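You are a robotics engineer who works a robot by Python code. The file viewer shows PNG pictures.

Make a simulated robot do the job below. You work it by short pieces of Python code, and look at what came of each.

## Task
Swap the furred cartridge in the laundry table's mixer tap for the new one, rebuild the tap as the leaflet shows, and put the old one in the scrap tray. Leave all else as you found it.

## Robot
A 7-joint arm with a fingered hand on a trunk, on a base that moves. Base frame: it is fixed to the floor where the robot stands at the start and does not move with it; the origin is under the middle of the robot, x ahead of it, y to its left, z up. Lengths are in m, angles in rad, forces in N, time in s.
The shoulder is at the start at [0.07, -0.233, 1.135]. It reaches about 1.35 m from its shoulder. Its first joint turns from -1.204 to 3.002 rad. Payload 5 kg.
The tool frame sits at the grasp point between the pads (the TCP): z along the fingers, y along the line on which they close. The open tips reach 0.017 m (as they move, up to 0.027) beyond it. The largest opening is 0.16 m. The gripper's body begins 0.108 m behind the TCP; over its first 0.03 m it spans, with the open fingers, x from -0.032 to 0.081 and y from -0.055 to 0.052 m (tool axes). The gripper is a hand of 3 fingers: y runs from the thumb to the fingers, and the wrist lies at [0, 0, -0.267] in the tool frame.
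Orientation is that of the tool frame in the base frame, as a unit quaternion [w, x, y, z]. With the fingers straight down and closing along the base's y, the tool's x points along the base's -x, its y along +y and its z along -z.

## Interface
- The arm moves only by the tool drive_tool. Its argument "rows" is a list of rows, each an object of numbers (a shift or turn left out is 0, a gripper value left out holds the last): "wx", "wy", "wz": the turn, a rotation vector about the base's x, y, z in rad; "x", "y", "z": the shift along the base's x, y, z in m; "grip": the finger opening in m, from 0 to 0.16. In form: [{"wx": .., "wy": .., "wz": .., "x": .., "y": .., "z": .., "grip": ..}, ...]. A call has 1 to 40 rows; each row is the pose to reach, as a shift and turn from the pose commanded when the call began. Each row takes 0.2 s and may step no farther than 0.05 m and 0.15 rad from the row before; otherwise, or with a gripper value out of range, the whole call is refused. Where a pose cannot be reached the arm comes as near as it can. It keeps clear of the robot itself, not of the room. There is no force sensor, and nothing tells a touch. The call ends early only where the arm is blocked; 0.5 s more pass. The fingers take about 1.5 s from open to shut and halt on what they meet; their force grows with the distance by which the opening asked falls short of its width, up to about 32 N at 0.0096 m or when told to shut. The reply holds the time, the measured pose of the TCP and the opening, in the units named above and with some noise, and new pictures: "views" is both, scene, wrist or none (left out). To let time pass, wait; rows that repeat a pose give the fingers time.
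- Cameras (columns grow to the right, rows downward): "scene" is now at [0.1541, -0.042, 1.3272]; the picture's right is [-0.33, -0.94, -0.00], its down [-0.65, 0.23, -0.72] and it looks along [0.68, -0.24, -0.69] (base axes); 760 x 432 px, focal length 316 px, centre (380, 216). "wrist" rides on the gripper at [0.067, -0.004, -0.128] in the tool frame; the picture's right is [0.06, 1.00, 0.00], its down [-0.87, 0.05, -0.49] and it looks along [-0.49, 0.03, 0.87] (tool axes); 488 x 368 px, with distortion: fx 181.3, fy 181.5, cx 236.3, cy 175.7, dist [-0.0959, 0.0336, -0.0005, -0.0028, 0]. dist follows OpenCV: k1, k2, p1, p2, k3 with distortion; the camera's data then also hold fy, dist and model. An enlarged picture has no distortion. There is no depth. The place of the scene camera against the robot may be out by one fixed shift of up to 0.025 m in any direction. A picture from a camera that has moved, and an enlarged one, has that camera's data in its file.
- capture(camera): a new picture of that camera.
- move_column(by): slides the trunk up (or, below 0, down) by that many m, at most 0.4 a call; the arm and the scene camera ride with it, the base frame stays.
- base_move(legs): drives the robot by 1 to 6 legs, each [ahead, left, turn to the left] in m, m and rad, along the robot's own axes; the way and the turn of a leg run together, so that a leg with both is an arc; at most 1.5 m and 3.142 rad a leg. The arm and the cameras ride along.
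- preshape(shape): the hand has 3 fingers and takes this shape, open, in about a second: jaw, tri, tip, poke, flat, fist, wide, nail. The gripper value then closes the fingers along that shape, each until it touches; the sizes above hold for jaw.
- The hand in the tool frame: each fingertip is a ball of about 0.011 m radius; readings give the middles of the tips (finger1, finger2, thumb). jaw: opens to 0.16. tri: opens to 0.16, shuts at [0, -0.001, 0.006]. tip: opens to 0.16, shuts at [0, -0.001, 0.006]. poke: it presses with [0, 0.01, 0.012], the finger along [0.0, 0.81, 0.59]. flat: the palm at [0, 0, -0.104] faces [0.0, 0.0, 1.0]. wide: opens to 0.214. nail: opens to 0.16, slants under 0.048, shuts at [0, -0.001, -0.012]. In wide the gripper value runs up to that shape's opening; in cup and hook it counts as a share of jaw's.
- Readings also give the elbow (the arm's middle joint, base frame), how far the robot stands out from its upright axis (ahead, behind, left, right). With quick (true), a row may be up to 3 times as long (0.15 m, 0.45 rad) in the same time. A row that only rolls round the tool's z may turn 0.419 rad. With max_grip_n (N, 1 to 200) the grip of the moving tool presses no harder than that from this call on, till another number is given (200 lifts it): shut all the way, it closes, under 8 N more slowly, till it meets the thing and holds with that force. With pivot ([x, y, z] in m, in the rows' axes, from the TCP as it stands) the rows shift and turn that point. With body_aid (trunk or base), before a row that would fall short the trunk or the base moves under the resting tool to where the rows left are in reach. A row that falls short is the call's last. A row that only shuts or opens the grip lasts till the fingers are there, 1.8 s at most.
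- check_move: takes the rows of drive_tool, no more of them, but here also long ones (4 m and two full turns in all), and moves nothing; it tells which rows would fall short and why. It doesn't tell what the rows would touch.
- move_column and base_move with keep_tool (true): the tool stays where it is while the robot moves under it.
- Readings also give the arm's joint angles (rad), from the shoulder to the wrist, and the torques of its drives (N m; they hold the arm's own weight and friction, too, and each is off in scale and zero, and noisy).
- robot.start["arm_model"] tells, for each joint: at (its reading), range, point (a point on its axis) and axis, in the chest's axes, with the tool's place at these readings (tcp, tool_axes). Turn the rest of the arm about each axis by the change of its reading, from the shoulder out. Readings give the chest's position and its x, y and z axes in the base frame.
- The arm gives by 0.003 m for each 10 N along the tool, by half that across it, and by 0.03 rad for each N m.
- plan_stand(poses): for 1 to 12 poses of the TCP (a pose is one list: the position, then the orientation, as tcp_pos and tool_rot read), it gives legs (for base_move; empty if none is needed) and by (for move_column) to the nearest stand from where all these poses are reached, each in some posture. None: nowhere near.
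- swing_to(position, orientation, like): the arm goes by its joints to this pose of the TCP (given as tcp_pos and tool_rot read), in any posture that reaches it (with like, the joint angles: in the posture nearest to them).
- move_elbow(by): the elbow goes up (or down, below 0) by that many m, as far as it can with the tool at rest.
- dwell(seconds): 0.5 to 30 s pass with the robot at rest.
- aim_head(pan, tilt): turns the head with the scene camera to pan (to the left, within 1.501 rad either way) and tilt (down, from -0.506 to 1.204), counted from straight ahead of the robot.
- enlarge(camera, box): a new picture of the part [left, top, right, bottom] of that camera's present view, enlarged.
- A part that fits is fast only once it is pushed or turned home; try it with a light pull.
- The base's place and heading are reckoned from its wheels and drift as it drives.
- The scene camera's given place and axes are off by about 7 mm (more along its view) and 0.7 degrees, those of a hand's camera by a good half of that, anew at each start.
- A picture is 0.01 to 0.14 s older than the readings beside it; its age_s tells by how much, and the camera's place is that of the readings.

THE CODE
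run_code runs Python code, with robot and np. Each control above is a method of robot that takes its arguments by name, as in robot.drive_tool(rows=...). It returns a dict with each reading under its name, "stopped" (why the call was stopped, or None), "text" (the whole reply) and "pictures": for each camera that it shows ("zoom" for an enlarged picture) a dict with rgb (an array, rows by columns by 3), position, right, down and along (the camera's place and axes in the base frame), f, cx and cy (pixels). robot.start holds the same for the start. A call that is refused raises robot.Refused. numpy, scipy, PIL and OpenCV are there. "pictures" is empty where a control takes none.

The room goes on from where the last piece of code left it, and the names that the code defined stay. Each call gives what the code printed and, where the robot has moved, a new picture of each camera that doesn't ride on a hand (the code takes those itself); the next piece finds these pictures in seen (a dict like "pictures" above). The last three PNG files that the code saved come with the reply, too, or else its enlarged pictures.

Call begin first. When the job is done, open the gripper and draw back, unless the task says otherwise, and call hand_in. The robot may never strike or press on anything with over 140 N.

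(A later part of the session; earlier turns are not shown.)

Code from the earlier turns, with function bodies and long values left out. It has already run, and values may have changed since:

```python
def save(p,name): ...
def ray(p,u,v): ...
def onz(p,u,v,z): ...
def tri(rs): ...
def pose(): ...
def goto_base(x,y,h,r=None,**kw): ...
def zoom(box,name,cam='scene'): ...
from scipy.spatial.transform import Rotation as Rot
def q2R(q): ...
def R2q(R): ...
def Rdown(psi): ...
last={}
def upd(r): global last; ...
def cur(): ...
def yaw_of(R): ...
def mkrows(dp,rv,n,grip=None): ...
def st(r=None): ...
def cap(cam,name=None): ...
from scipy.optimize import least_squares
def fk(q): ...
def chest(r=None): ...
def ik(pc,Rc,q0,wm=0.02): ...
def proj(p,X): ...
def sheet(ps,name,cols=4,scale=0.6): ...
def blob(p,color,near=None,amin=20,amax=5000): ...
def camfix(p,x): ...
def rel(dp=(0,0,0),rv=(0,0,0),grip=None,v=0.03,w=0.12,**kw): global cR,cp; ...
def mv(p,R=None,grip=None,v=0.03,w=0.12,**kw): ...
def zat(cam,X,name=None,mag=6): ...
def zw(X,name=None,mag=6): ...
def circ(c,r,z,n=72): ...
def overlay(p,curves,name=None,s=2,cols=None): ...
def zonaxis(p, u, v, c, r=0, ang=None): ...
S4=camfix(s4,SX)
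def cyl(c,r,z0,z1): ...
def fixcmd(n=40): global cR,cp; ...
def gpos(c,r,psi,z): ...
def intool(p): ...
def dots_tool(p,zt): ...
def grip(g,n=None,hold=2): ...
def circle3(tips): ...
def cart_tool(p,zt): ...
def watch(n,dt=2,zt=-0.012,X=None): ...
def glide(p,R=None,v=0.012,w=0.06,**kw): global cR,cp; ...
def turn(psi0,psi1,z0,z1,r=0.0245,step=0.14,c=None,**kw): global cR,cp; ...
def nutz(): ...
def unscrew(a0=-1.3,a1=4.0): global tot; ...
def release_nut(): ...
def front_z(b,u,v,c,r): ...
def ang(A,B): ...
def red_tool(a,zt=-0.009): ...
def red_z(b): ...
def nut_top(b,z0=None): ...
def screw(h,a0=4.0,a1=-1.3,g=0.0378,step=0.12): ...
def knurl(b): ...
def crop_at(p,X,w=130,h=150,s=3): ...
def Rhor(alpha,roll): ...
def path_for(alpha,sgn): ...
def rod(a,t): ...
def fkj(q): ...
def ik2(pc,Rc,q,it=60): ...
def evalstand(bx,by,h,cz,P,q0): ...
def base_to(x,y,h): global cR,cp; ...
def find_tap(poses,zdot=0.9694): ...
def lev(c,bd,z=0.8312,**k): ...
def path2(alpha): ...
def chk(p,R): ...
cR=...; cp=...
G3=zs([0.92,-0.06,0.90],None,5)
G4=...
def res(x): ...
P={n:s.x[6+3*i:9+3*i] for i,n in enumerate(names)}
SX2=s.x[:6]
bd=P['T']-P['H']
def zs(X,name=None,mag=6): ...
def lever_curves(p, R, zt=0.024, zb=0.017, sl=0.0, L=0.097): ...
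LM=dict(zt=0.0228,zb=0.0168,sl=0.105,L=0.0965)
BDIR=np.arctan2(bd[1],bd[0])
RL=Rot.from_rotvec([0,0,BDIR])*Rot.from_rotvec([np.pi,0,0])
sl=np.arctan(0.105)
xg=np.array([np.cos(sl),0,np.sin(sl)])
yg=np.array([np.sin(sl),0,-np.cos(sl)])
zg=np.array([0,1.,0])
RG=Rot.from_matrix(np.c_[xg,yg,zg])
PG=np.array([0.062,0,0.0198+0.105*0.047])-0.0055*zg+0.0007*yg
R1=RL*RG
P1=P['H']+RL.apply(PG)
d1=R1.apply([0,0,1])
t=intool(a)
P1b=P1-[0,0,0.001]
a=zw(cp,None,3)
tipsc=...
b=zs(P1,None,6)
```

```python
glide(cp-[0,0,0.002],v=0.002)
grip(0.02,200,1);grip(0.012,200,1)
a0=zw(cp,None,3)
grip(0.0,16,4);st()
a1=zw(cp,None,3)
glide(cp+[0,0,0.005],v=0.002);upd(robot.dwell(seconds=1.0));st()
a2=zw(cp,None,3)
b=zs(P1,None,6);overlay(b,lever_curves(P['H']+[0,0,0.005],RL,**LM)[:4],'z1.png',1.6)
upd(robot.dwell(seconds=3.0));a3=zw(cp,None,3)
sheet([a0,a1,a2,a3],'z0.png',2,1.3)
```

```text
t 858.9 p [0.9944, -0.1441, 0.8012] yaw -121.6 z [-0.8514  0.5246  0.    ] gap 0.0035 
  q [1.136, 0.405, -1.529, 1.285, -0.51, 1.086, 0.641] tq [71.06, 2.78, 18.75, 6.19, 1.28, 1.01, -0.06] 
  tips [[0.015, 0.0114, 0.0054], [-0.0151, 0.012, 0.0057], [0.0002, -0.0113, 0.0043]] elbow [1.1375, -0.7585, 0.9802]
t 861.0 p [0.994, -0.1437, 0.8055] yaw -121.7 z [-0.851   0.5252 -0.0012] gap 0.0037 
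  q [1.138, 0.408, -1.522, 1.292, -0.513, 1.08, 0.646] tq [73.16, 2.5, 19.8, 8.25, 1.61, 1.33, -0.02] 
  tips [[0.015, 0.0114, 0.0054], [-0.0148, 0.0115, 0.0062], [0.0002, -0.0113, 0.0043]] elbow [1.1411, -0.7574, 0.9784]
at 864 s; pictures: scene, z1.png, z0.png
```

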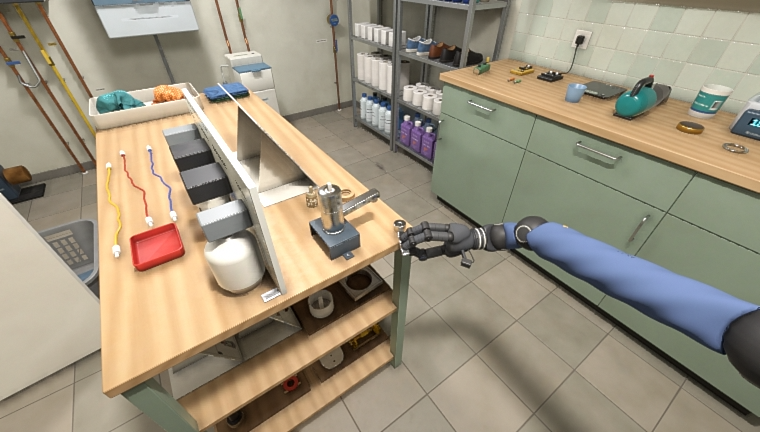

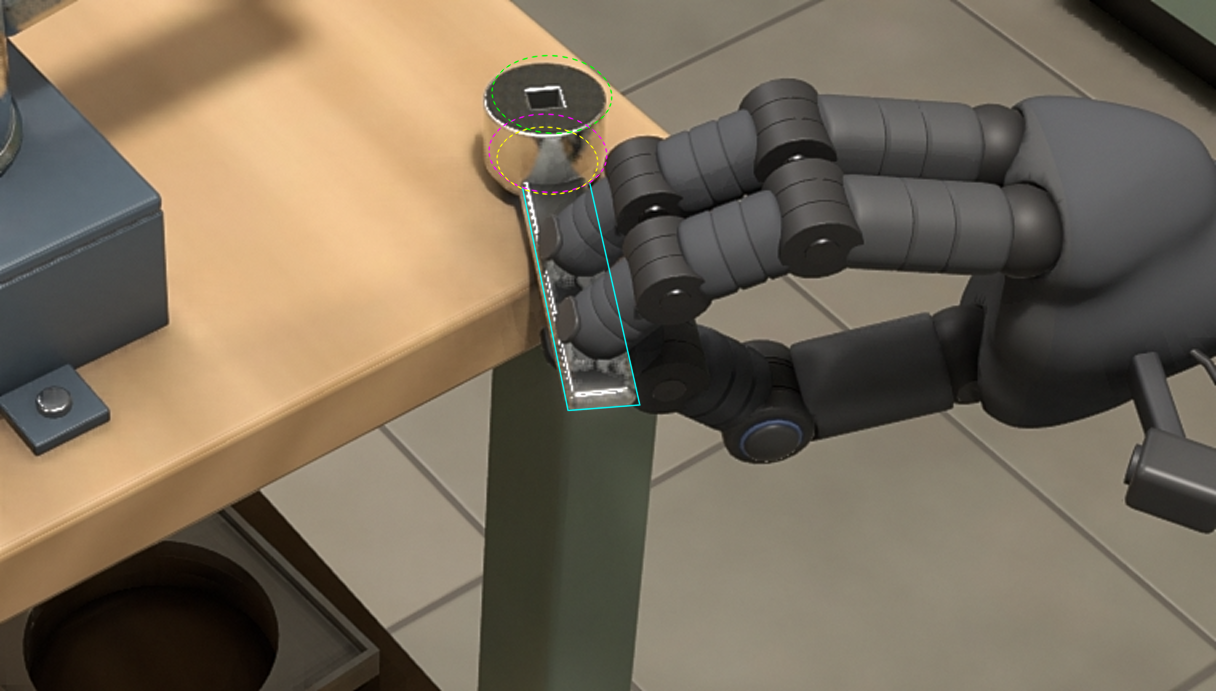

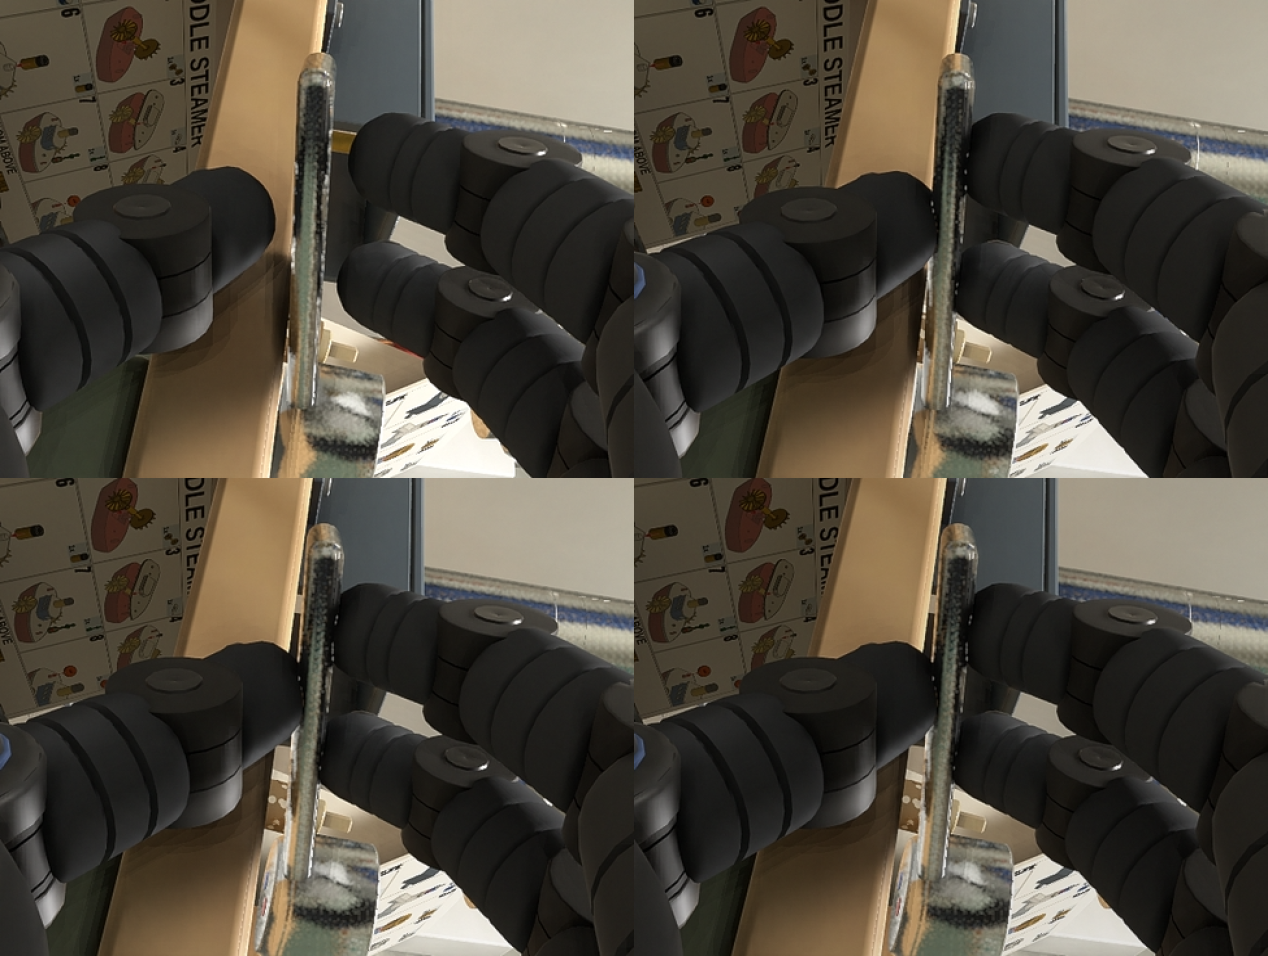

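```python
def lw(): return zw(cp+cR.apply([-0.025,0,0.005]),None,2.5)
ims=[lw()]
glide(cp+[0,0,0.14],v=0.008);ims.append(lw());print(last['finger_gap'])
glide([0.985,0.04,0.995],Rot.from_rotvec([0,0,np.radians(-10)])*R1,v=0.008);ims.append(lw());st()
Rs=[Rot.from_rotvec([0,0,np.radians(-10-4*k)])*R1*Rot.from_rotvec([0,0,-np.pi*k/6]) for k in range(1,7)]
rows=[dict(zip(('wx','wy','wz'),map(float,(R_*cR.inv()).as_rotvec()))) for R_ in Rs]
print(robot.check_move(rows=rows)['text'])
sheet(ims,'z0.png',3,1.0)
```

```text
0.0037
t 877.5 p [0.9858, 0.0401, 0.9953] yaw -131.3 z [-0.7509  0.6604  0.0015] gap 0.0029 
  q [1.234, 0.213, -1.311, 1.234, -0.489, 0.813, 0.902] tq [78.57, -0.5, 21.25, 8.75, 2.16, 0.73, 0.16] 
  tips [[0.015, 0.0114, 0.0054], [-0.0148, 0.0115, 0.0062], [0.0, -0.0126, 0.0046]] elbow [1.1315, -0.643, 1.026]
would fall short: row 6 (row 6: the arm would meet the robot's body; short by 0.001 m and 0.471 rad; another posture of the arm reaches the last pose; with body_aid the robot looks for a place from which the rows are in reach)
fingertips at the last pose, as now bent (base frame): [[0.998, 0.052, 0.984], [0.97, 0.04, 0.982], [0.982, 0.044, 1.008]]
at 877 s; pictures: scene, z0.png
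```

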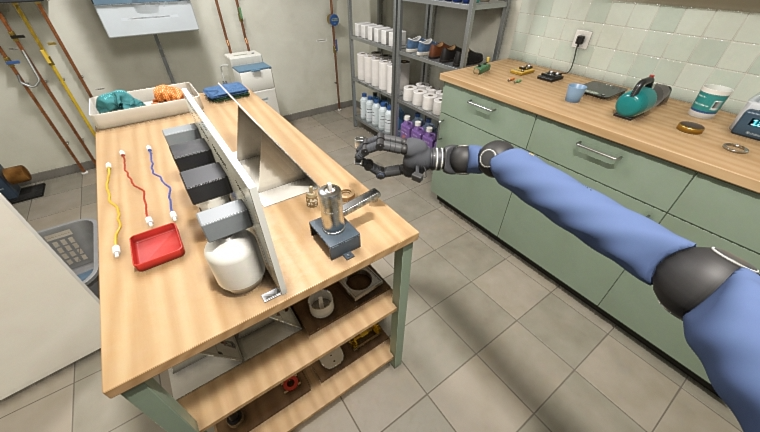

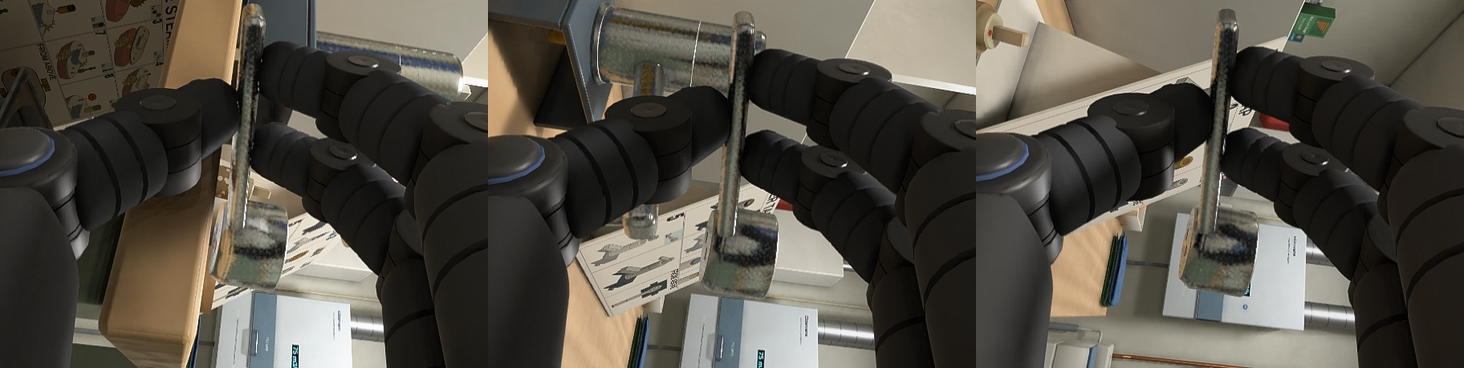

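```python
ims=[]
for R_ in Rs:
    if not chk(cp,R_): break
    glide(cp,R_,w=0.05);ims.append(lw());print(last['finger_gap'],last['joint angles'])
    if last['finger_gap']<0.001: break
sheet(ims,'z0.png',3,1.0)
b=zs(cp,None,5);overlay(b,[],'z1.png',1.5)
```

```text
every row is in reach
0.003 [1.258, 0.257, -1.398, 1.314, -0.314, 0.728, 0.501]
every row is in reach
0.0029 [1.297, 0.291, -1.508, 1.382, -0.129, 0.639, 0.096]
every row is in reach
0.0029 [1.354, 0.314, -1.63, 1.438, 0.042, 0.545, -0.332]
every row is in reach
0.0029 [1.407, 0.323, -1.737, 1.485, 0.169, 0.436, -0.785]
every row is in reach
0.0027 [1.478, 0.319, -1.869, 1.531, 0.309, 0.314, -1.232]
every row is in reach
0.0027 [1.546, 0.302, -1.983, 1.564, 0.414, 0.202, -1.707]
at 898 s; pictures: scene, z0.png, z1.png
```

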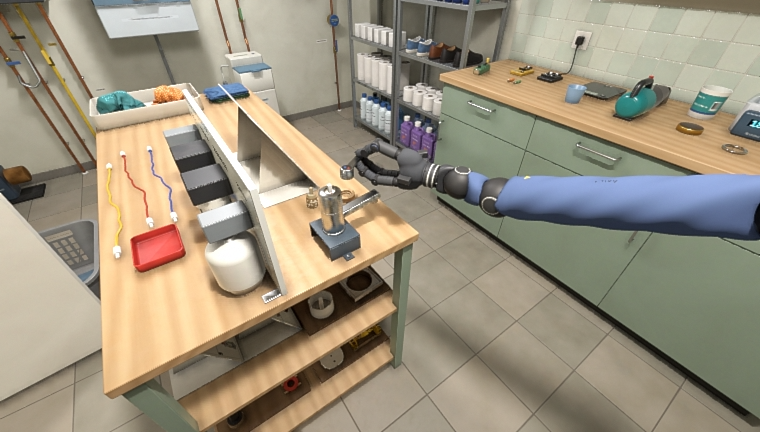

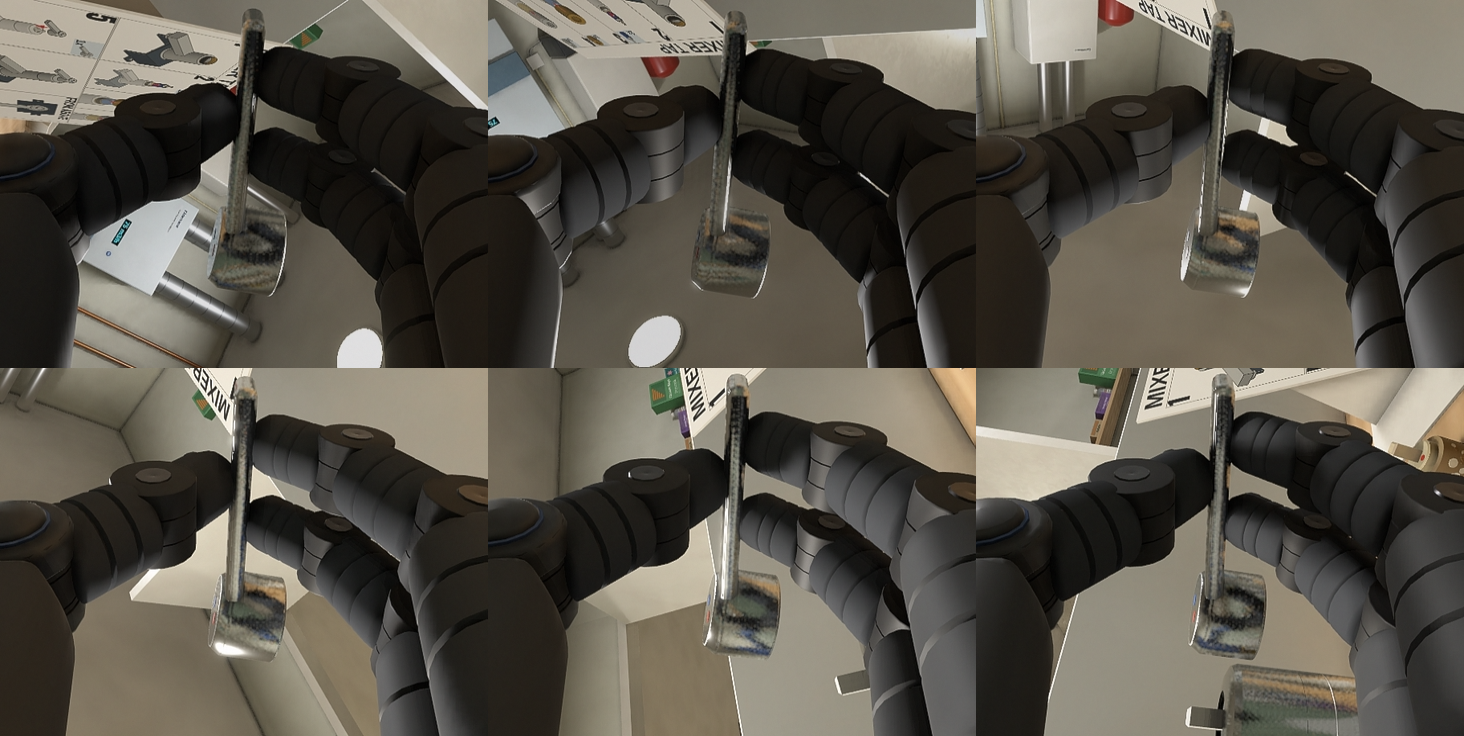

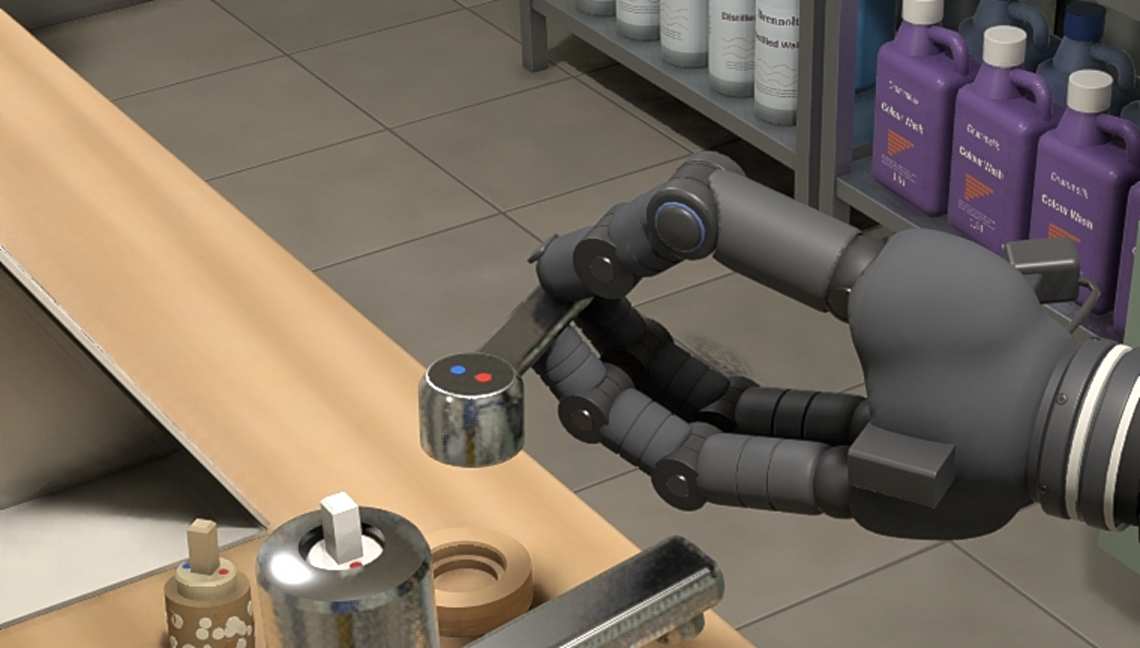

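```python
STEM=P['S'].copy();SYAW=np.radians(-4.4)
RLt=Rot.from_rotvec([0,0,SYAW]);R2=RLt*RG
def tcp_for(z): return np.r_[STEM[:2],z]+RLt.apply(PG)
glide(cp+[0,0,0.045],v=0.008)
if chk(tcp_for(1.015),R2):
    glide(tcp_for(1.015),R2,v=0.008,w=0.04);glide(tcp_for(1.004),R2,v=0.004);upd(robot.dwell(seconds=1.0));st()
    print('meas-cmd',(np.array(last['tcp_pos'])-cp)*1000,(q2R(last['tool_rot'])*cR.inv()).as_rotvec())
    def stem_curves(c,yaw):
        sq=np.array([[-1,-1,0],[1,-1,0],[1,1,0],[-1,1,0],[-1,-1,0]]);R=Rot.from_rotvec([0,0,yaw])
        return [R.apply(sq*0.0033)+c,R.apply(sq*0.0045)+c-[0,0,0.002],circ(c,0.028,c[2]-0.024)]
    a=zw(np.r_[STEM[:2],1.005],None,5);overlay(a,[],'z0.png',2.4)
    b=zs(np.r_[STEM[:2],1.0]+[0.03,0,0],None,6);overlay(b,[],'z1.png',2.0)
    a2=lw();overlay(a2,lever_curves(np.r_[STEM[:2],1.004],RLt,**LM)+stem_curves(STEM,SYAW),'z2.png',2.2)
```

```text
every row is in reach
t 907.7 p [0.9162, -0.0183, 1.028] yaw -4.3 z [ 0.075   0.9972 -0.0004] gap 0.0024 
  q [1.517, 0.323, -1.948, 2.007, 0.515, -0.681, -1.953] tq [65.98, 1.89, 23.28, 3.14, 2.7, 0.48, 0.16] 
  tips [[0.015, 0.0109, 0.0061], [-0.0152, 0.012, 0.0058], [0.0, -0.0126, 0.0046]] elbow [1.1716, -0.691, 1.1629]
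meas-cmd [ 0.4916 -0.4102 -0.0388] [-0.0003  0.0012  0.0017]
at 908 s; pictures: scene, z0.png, z1.png, z2.png
```

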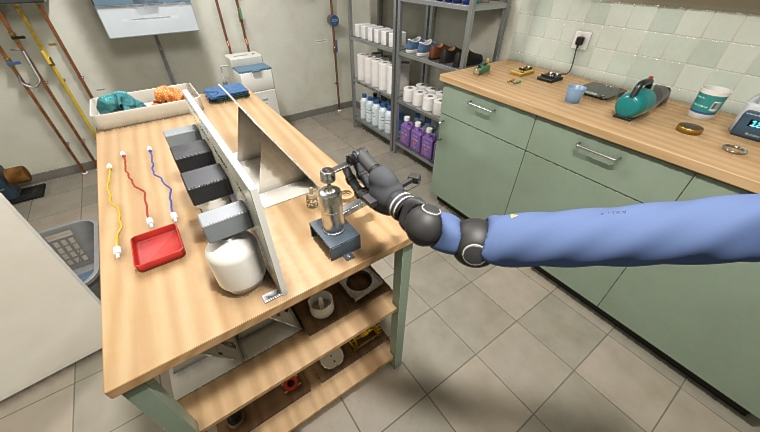

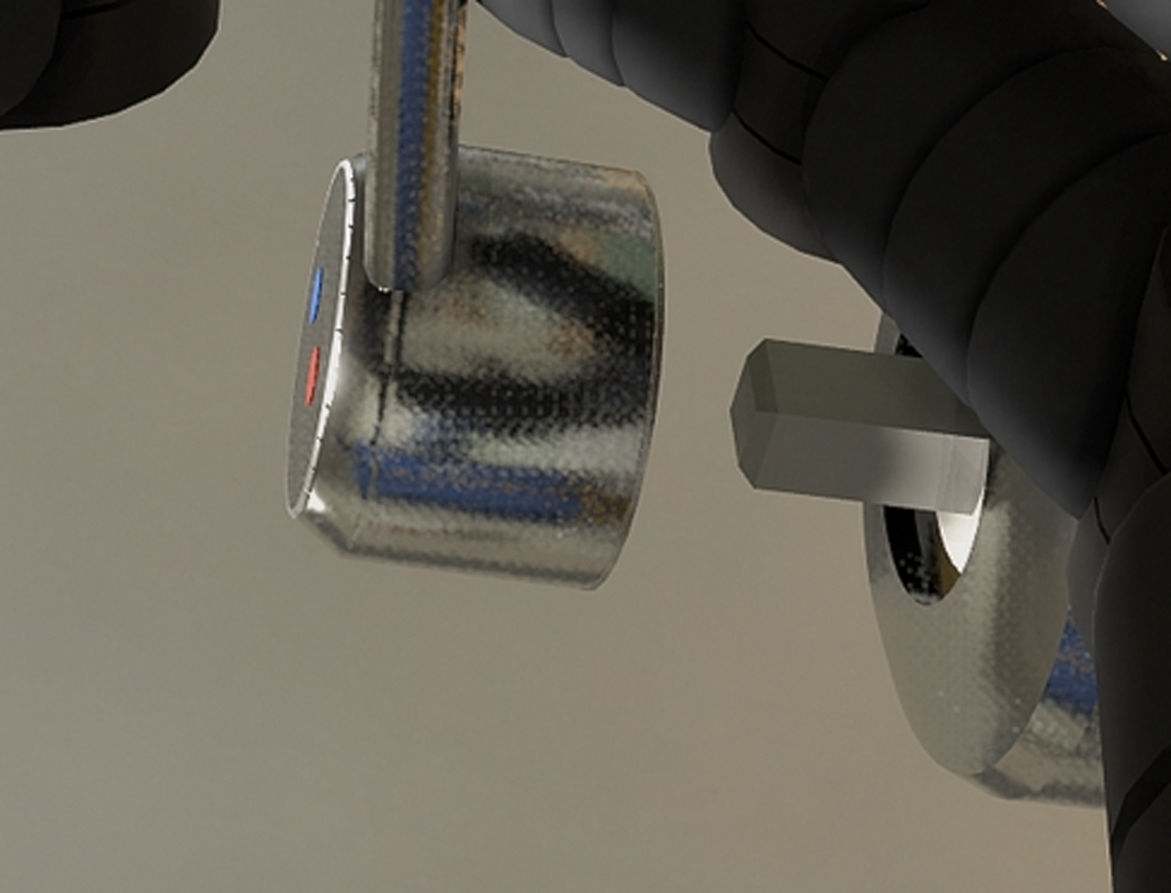

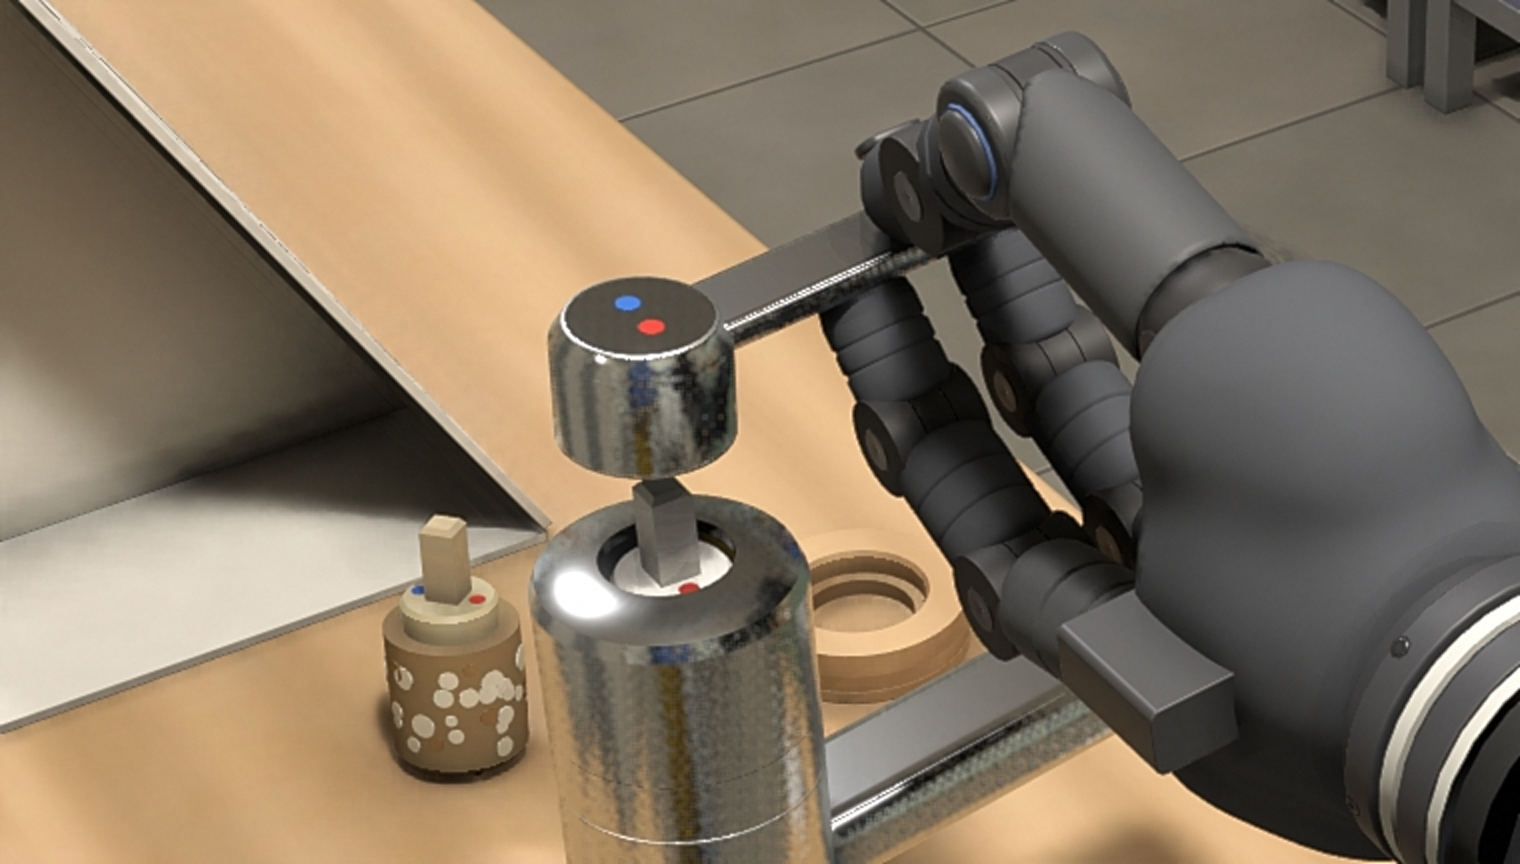

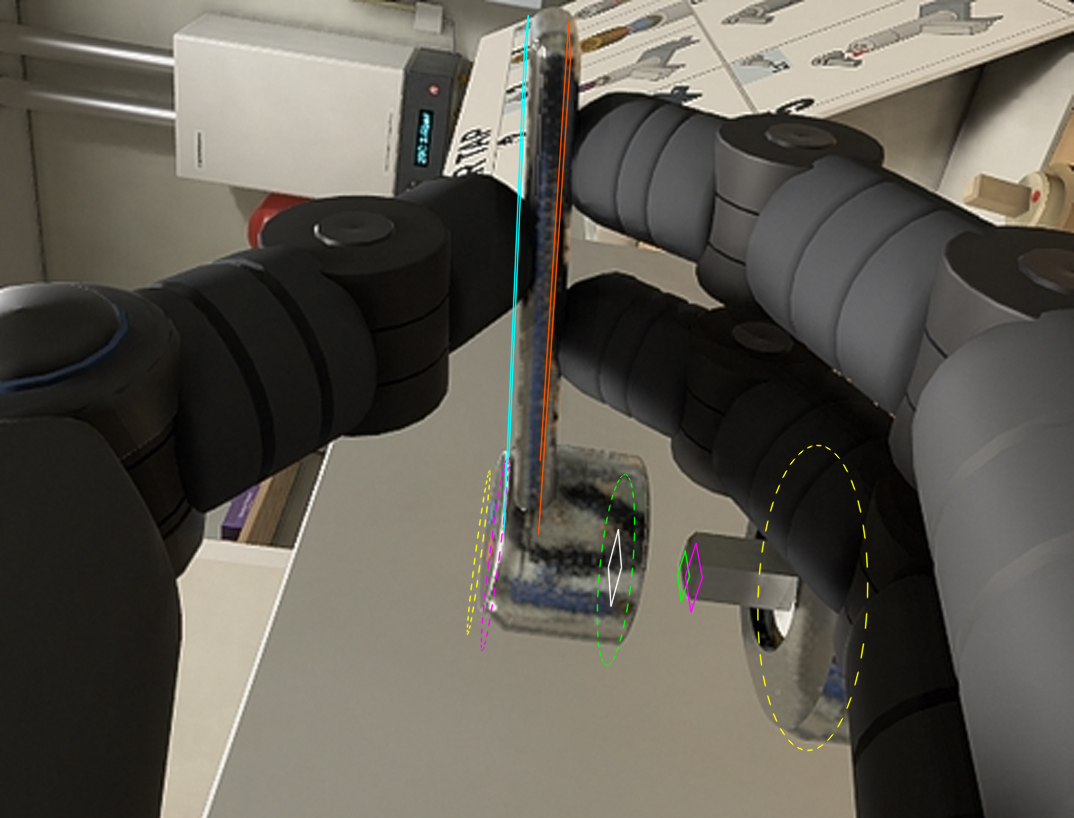

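```python
def shifted(p,X,uv):
    q=dict(p);d=np.array(uv)-proj(p,X);q['cx']=p['cx']+d[0];q['cy']=p['cy']+d[1];return q,d
def dist_curve(p,curve,uv):
    pts=np.array([proj(p,X) for X in curve]);A,B=pts[:-1],pts[1:];d=B-A
    t=np.clip(((uv-A)*d).sum(1)/(d*d).sum(1),0,1);e=uv-(A+d*t[:,None]);i=np.argmin((e*e).sum(1))
    return np.linalg.norm(e[i])*np.sign(d[i,0]*e[i,1]-d[i,1]*e[i,0])
def fit_lever(views,x0):
    def res(x):
        R=Rot.from_rotvec(x[3:6])*RLt;p0=x[:3];o=[]
        W=lambda X:R.apply(X)+p0
        for p,s_,D in views:
            if 'red' in D: o+=list(proj(p,W([0,-0.005,0.0262]))-np.array(D['red'])/s_)+list(proj(p,W([0,0.005,0.0262]))-np.array(D['blue'])/s_)
            for uv in D.get('side',[]):
                oo,d=ray(p,*np.array(uv)/s_);ax=R.apply([0,0,1]);n=np.cross(d,ax);n/=np.linalg.norm(n)
                o.append((abs((p0-oo)@n)-x[6])*p['f']/np.linalg.norm(p0-oo))
            for uv in D.get('bottom',[]): o.append(dist_curve(p,W(circ([0,0],x[6]-0.0002,0.0,48)),np.array(uv)/s_))
            for uv in D.get('near',[]): o.append(0.7*dist_curve(p,W(np.array([[0.01,-0.0088,0.0221],[0.1,-0.0088,0.0221+0.0095]])),np.array(uv)/s_))
            for uv in D.get('far',[]): o.append(0.7*dist_curve(p,W(np.array([[0.01,0.0092,0.0221],[0.1,0.0092,0.0221+0.0095]])),np.array(uv)/s_))
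        return np.r_[o,(x[6]-0.0175)/0.0003]
    s=least_squares(res,np.r_[x0,0,0,0,0.0175],x_scale=[1e-3]*3+[0.02]*3+[1e-3]);return s
aw,d1_=shifted(a,STEM-[0,0,0.002],np.array([760,413])/2.4);bs,d2_=shifted(b,STEM,np.array([661,484])/2);print(d1_,d2_)
views=[(aw,2.4,dict(red=(313,375),blue=(317,294),side=[(470,146),(630,170),(360,556),(585,589)],bottom=[(664,290),(655,420),(628,540)])),
       (bs,2,dict(red=(651,326),blue=(627,302),side=[(548,350),(555,432),(734,350),(738,428)],bottom=[(646,479),(590,468),(700,467)],near=[(725,326),(890,255)],far=[(695,287),(860,213)]))]
s=fit_lever(views,np.r_[STEM[:2],1.002]);print((s.x[:3]-STEM)*1000,np.degrees(s.x[3:6]),s.x[6],s.fun.round(1))
print('sd',np.sqrt(np.diag(np.linalg.inv(s.jac.T@s.jac)))*[1000,1000,1000,57,57,57,1000])
RLm=Rot.from_rotvec(s.x[3:6])*RLt;PLm=s.x[:3]
overlay(aw,lever_curves(PLm,RLm,**LM)+stem_curves(STEM,SYAW),'z0.png',2.2)
overlay(bs,lever_curves(PLm,RLm,**LM)+stem_curves(STEM,SYAW),'z1.png',1.8)
```

```text
[ -0.0317 -10.671 ] [-0.576   2.0506]
[-0.2736  3.0825 10.8787] [1.0422 1.7514 4.7488] 0.017711197076740185 [-0.1 -1.7 -0.3  0.8 -0.2 -0.3 -0.7  0.8  0.4  0.9  1.3  0.8  1.1 -0.7
  2.   0.4  0.4  0.5  0.6 -0.5 -1.3 -0.9 -2.  -1.1  0.6  0.2  0.7]
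sd [0.1762 0.2219 0.1161 0.5555 0.4414 0.8187 0.09  ]
at 908 s; pictures: z0.png, z1.png
```

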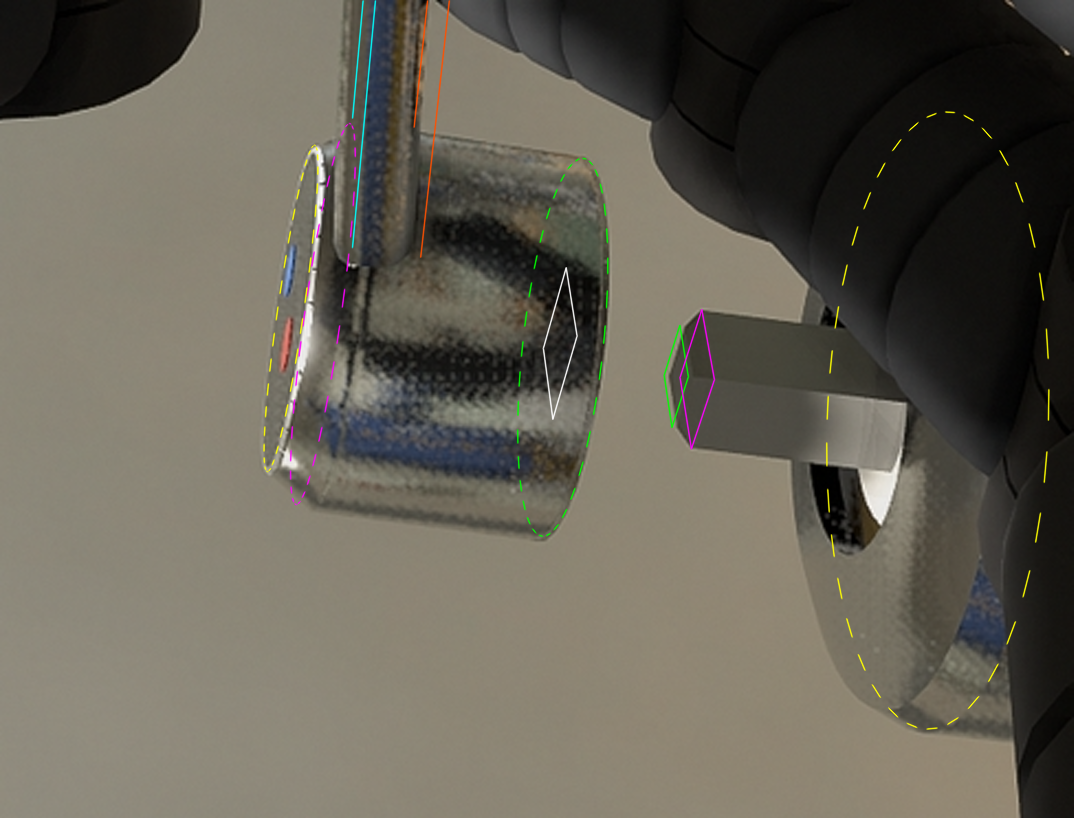

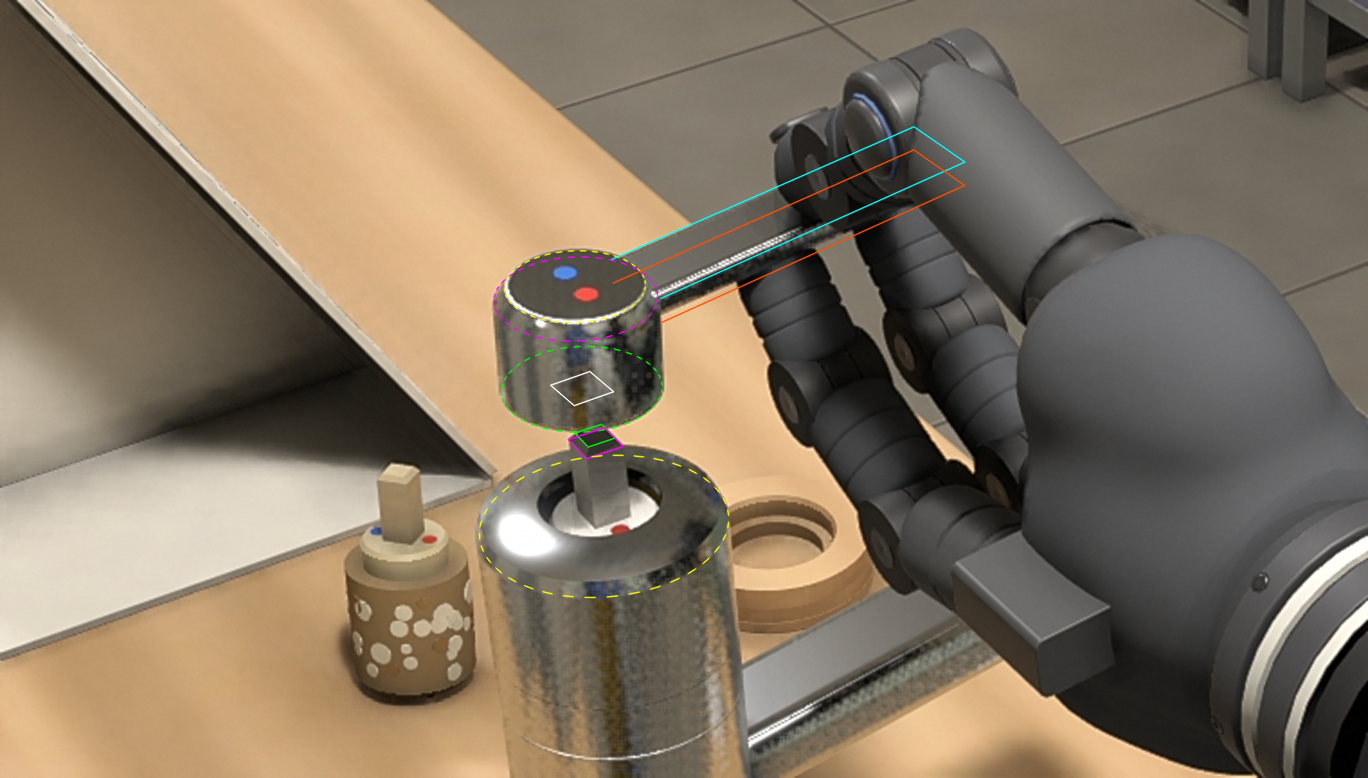

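```python
def lever_yaw(b):
    near=proj(b,PLm+[0,0,0.026])
    r_=blob(b,'r',near,amin=20,amax=400);b_=blob(b,'b',near,amin=20,amax=400)
    A=onz(b,*r_,PLm[2]+0.0262);B=onz(b,*b_,PLm[2]+0.0262);return ang(A,B),np.linalg.norm(A-B),(A+B)/2
print('dots',lever_yaw(bs))
# spout heading from its lit edge, same picture
A=onz(camfix(G3,SX2),470/1.7,327/1.7,0.897);B=onz(camfix(G3,SX2),765/1.7,168/1.7,0.897);print('spout',A,B,ang(A,B)+90)
# blade tip seen by the wrist camera, in the tool frame
t=intool(a2)
o_,d_=ray(t,553/2.2,45/2.2);print('tip near corner ray',[(z_,(o_+d_*(z_-o_[2])/d_[2])*1000) for z_ in (-0.0045,0,0.003)])
o_,d_=ray(t,550/2.2,8/2.2);print('tip far corner ray',[(z_,(o_+d_*(z_-o_[2])/d_[2])*1000) for z_ in (0.0155,0.02,0.023)])
Rm=q2R(last['tool_rot']);cam_w=np.array(a['position']);ct=intool(a)['position']
dshift=(np.array(a['right'])*d1_[0]+np.array(a['down'])*d1_[1])/a['f']*np.linalg.norm(STEM-cam_w)
print('hub in tool',(Rm.inv().apply(PLm+dshift-cam_w)+ct)*1000,'nominal',-RG.inv().apply(PG)*1000)
```

```text
dots (np.float64(-4.965744485759444), np.float64(0.010408290936211158), array([ 0.8553, -0.0044,  1.0278]))
spout [ 0.8801 -0.02    0.897 ] [ 1.003 -0.008  0.897] 5.562762554068499
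tip near corner ray [(-0.0045, array([34.5967, -1.2658, -4.5   ])), (0, array([33.4696, -1.2059,  0.    ])), (0.003, array([32.7182, -1.166 ,  3.    ]))]
tip far corner ray [(0.0155, array([34.9702, -1.7586, 15.5   ])), (0.02, array([34.0113, -1.7225, 20.    ])), (0.023, array([33.372 , -1.6984, 23.    ]))]
hub in tool [-64.147   18.4496   8.5711] nominal [-64.244   17.4254   5.5   ]
at 908 s; pictures: none, as the robot has not moved
```

```python
for v_ in views: v_[2].pop('near',None);v_[2].pop('far',None)
s=fit_lever(views,np.r_[STEM[:2],1.002]);print((s.x[:3]-STEM)*1000,np.degrees(s.x[3:6]),s.x[6],s.fun.round(1))
print('sd',np.sqrt(np.diag(np.linalg.inv(s.jac.T@s.jac)))*[1000,1000,1000,57,57,57,1000])
PLm=s.x[:3]
def correct(PLm,rv,z):
    dR=Rot.from_rotvec(-np.array(rv));tgt=np.r_[STEM[:2],z]
    return glide(tgt+dR.apply(cp-PLm),dR*cR,v=0.002,w=0.02)
correct(PLm,[s.x[3],s.x[4],np.radians(-0.3)],STEM[2]+0.005);upd(robot.dwell(seconds=0.7))
a=zw(np.r_[STEM[:2],1.003],None,5);overlay(a,[],'z0.png',2.4)
b=zs(np.r_[STEM[:2],1.0]+[0.03,0,0],None,6);overlay(b,[],'z1.png',2.0)
```

```text
[-0.3897  3.1689 10.9326] [1.4016 2.2363 0.8583] 0.017709138475388516 [-0.4 -0.5 -0.4 -0.6 -0.2 -0.  -0.8  0.7 -0.1  0.4  1.2  0.3  1.3  0.4
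  1.6  0.6  0.1  0.4  1.  -0.5 -1.2 -0.9  0.7]
sd [0.1813 0.2269 0.1191 0.5769 0.4795 1.8268 0.0901]
at 910 s; pictures: scene, z0.png, z1.png
```

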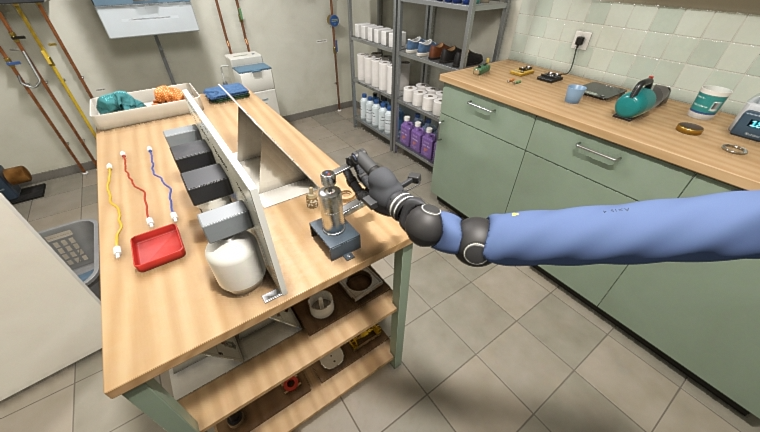

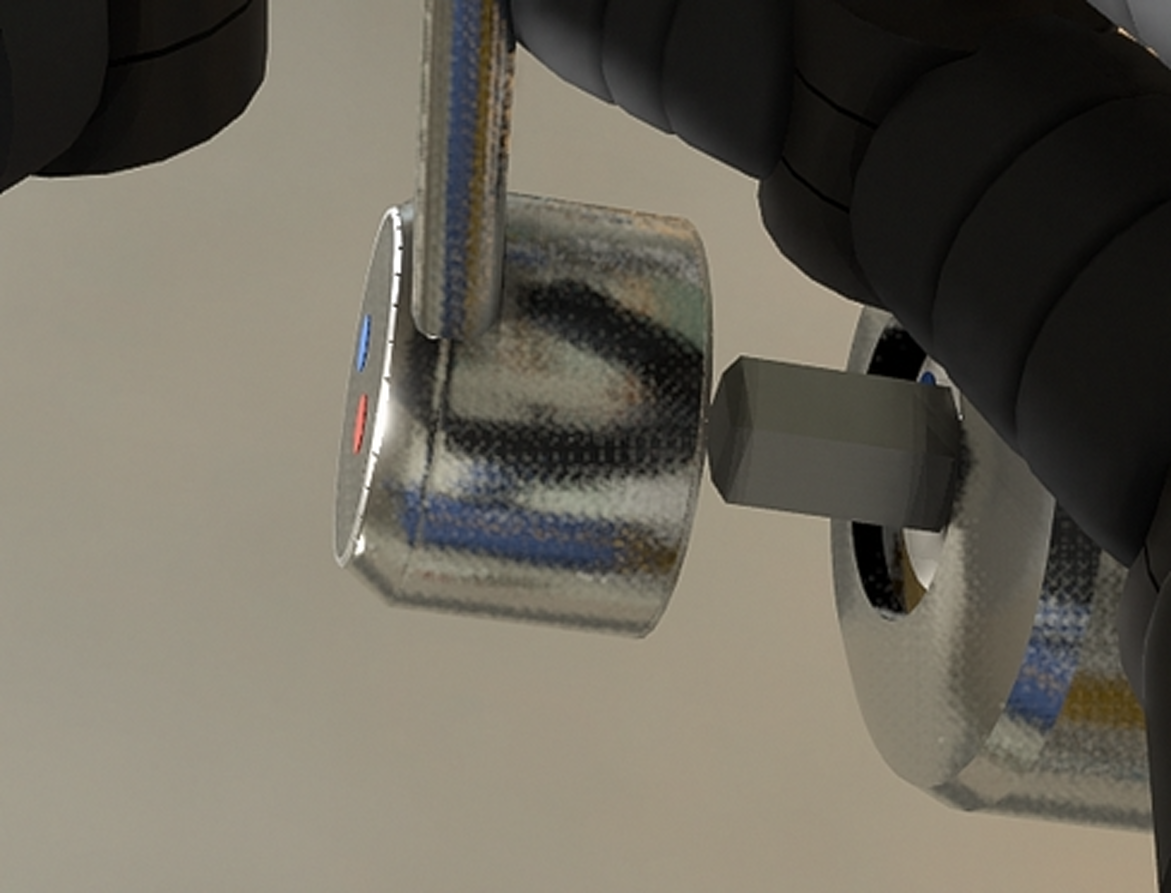

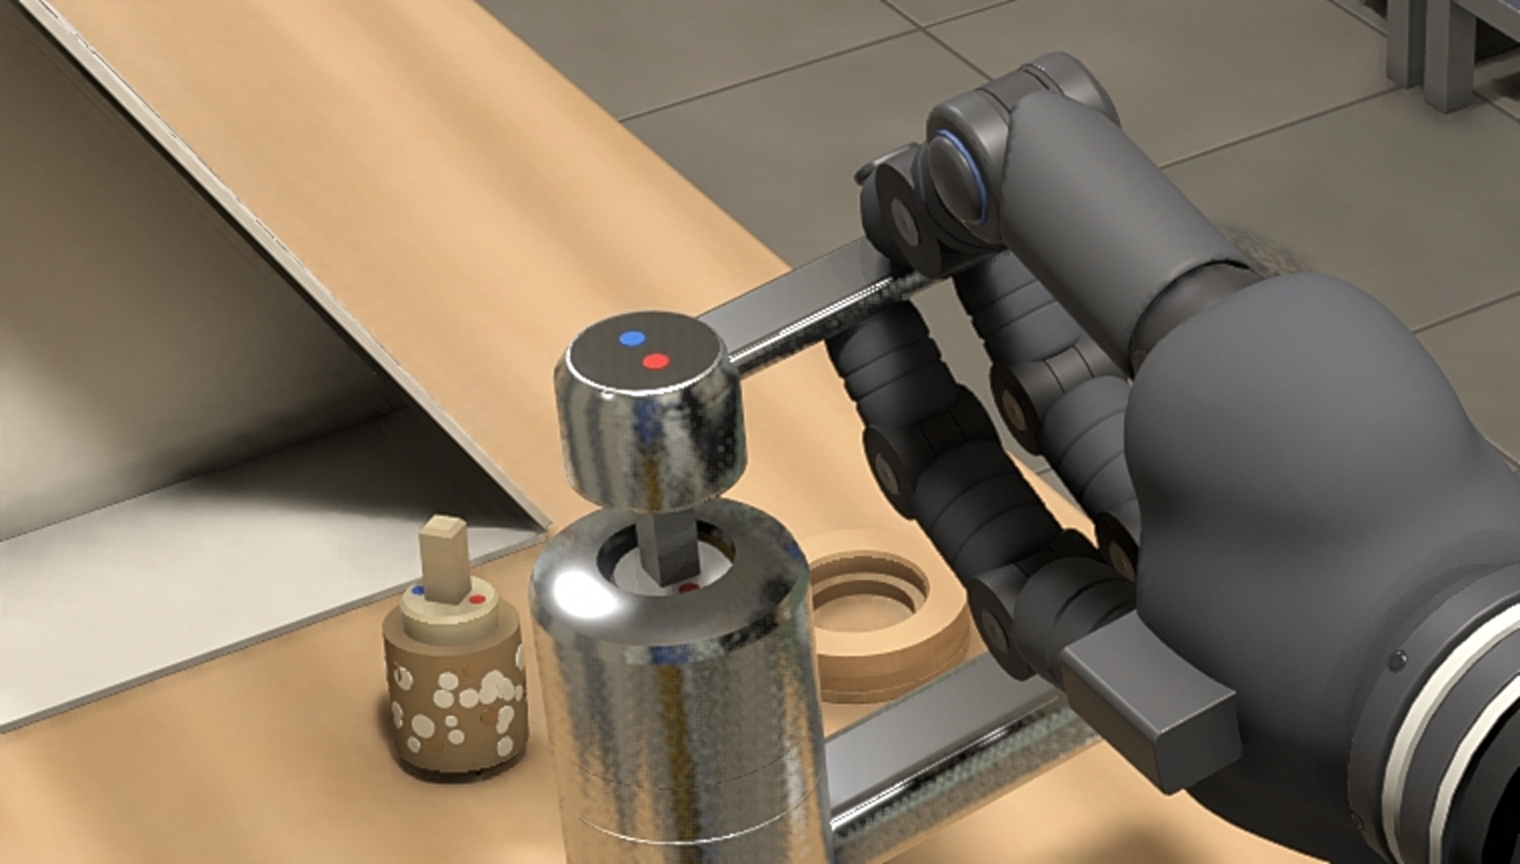

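```python
aw,d1_=shifted(a,STEM-[0,0,0.002],np.array([737,429])/2.4);bs,_=shifted(b,STEM,np.array([661,484])/2);print(d1_,_)
views=[(aw,2.4,dict(red=(360,423),blue=(364,342),side=[(520,194),(680,217),(405,605),(632,637)],bottom=[(712,338),(703,468),(676,588)])),
       (bs,2,dict(red=(656,361),blue=(632,338),side=[(555,385),(565,468),(741,382),(747,458)],bottom=[(657,514),(600,503),(712,499)]))]
s=fit_lever(views,np.r_[STEM[:2],0.996]);print((s.x[:3]-STEM)*1000,np.degrees(s.x[3:6]),s.x[6],s.fun.round(1))
PLm=s.x[:3]
def hubdots():
    a=zw(cp+cR.apply([-0.064,0.01,0.008]),None,5);t=intool(a)
    r_=blob(a,'r',proj(t,[-0.0645,-0.008,0.003]),amin=10,amax=400)
    return a,(None if r_ is None else ((r_-[a['cx'],a['cy']])/a['f']*190).round(2))
a,d0=hubdots();print(d0)
if np.abs(PLm[:2]-STEM[:2]).max()<0.002:
    correct(PLm,[0,0,0],STEM[2]+0.002)
    ims=[]
    for k in range(4):
        a,d=hubdots();ims.append(a);print(k,d,((np.array(last['tcp_pos'])-cp)*1000).round(1),last['finger_gap'],last['joint torques'][4:])
        if d is not None and d0 is not None and np.abs(d-d0).max()>1.0: break
        if k<3: glide(cp-[0,0,0.0025],v=0.0015)
    sheet(ims,'z0.png',2,1.3)
```

```text
[ 0.0005 -6.1074] [-0.1681  2.072 ]
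[-0.3954 -0.068   4.8836] [-0.0965 -0.3366  1.3207] 0.017649384018624634 [-0.6 -0.4 -0.5 -0.3 -0.3  0.1 -0.7  0.4 -0.5 -0.1  0.5  0.1  0.7  0.1
  1.   0.4  0.9  1.   0.3  0.4 -1.2 -0.1  0.5]
[-11.68  47.89]
0 [-11.66  47.9 ] [ 1.1  0.7 -1.1] 0.0024 [2.76, 0.2, 0.05]
1 [-11.66  47.86] [ 0.5  0.3 -1.4] 0.0024 [2.76, 0.56, 0.07]
2 [-11.64  47.85] [-0.8  0.2 -0.7] 0.0024 [2.83, 0.28, -0.12]
3 [-11.48  47.77] [ 0.1  0.2 -1.4] 0.0024 [2.66, 0.58, 0.0]
at 914 s; pictures: scene, z0.png
```

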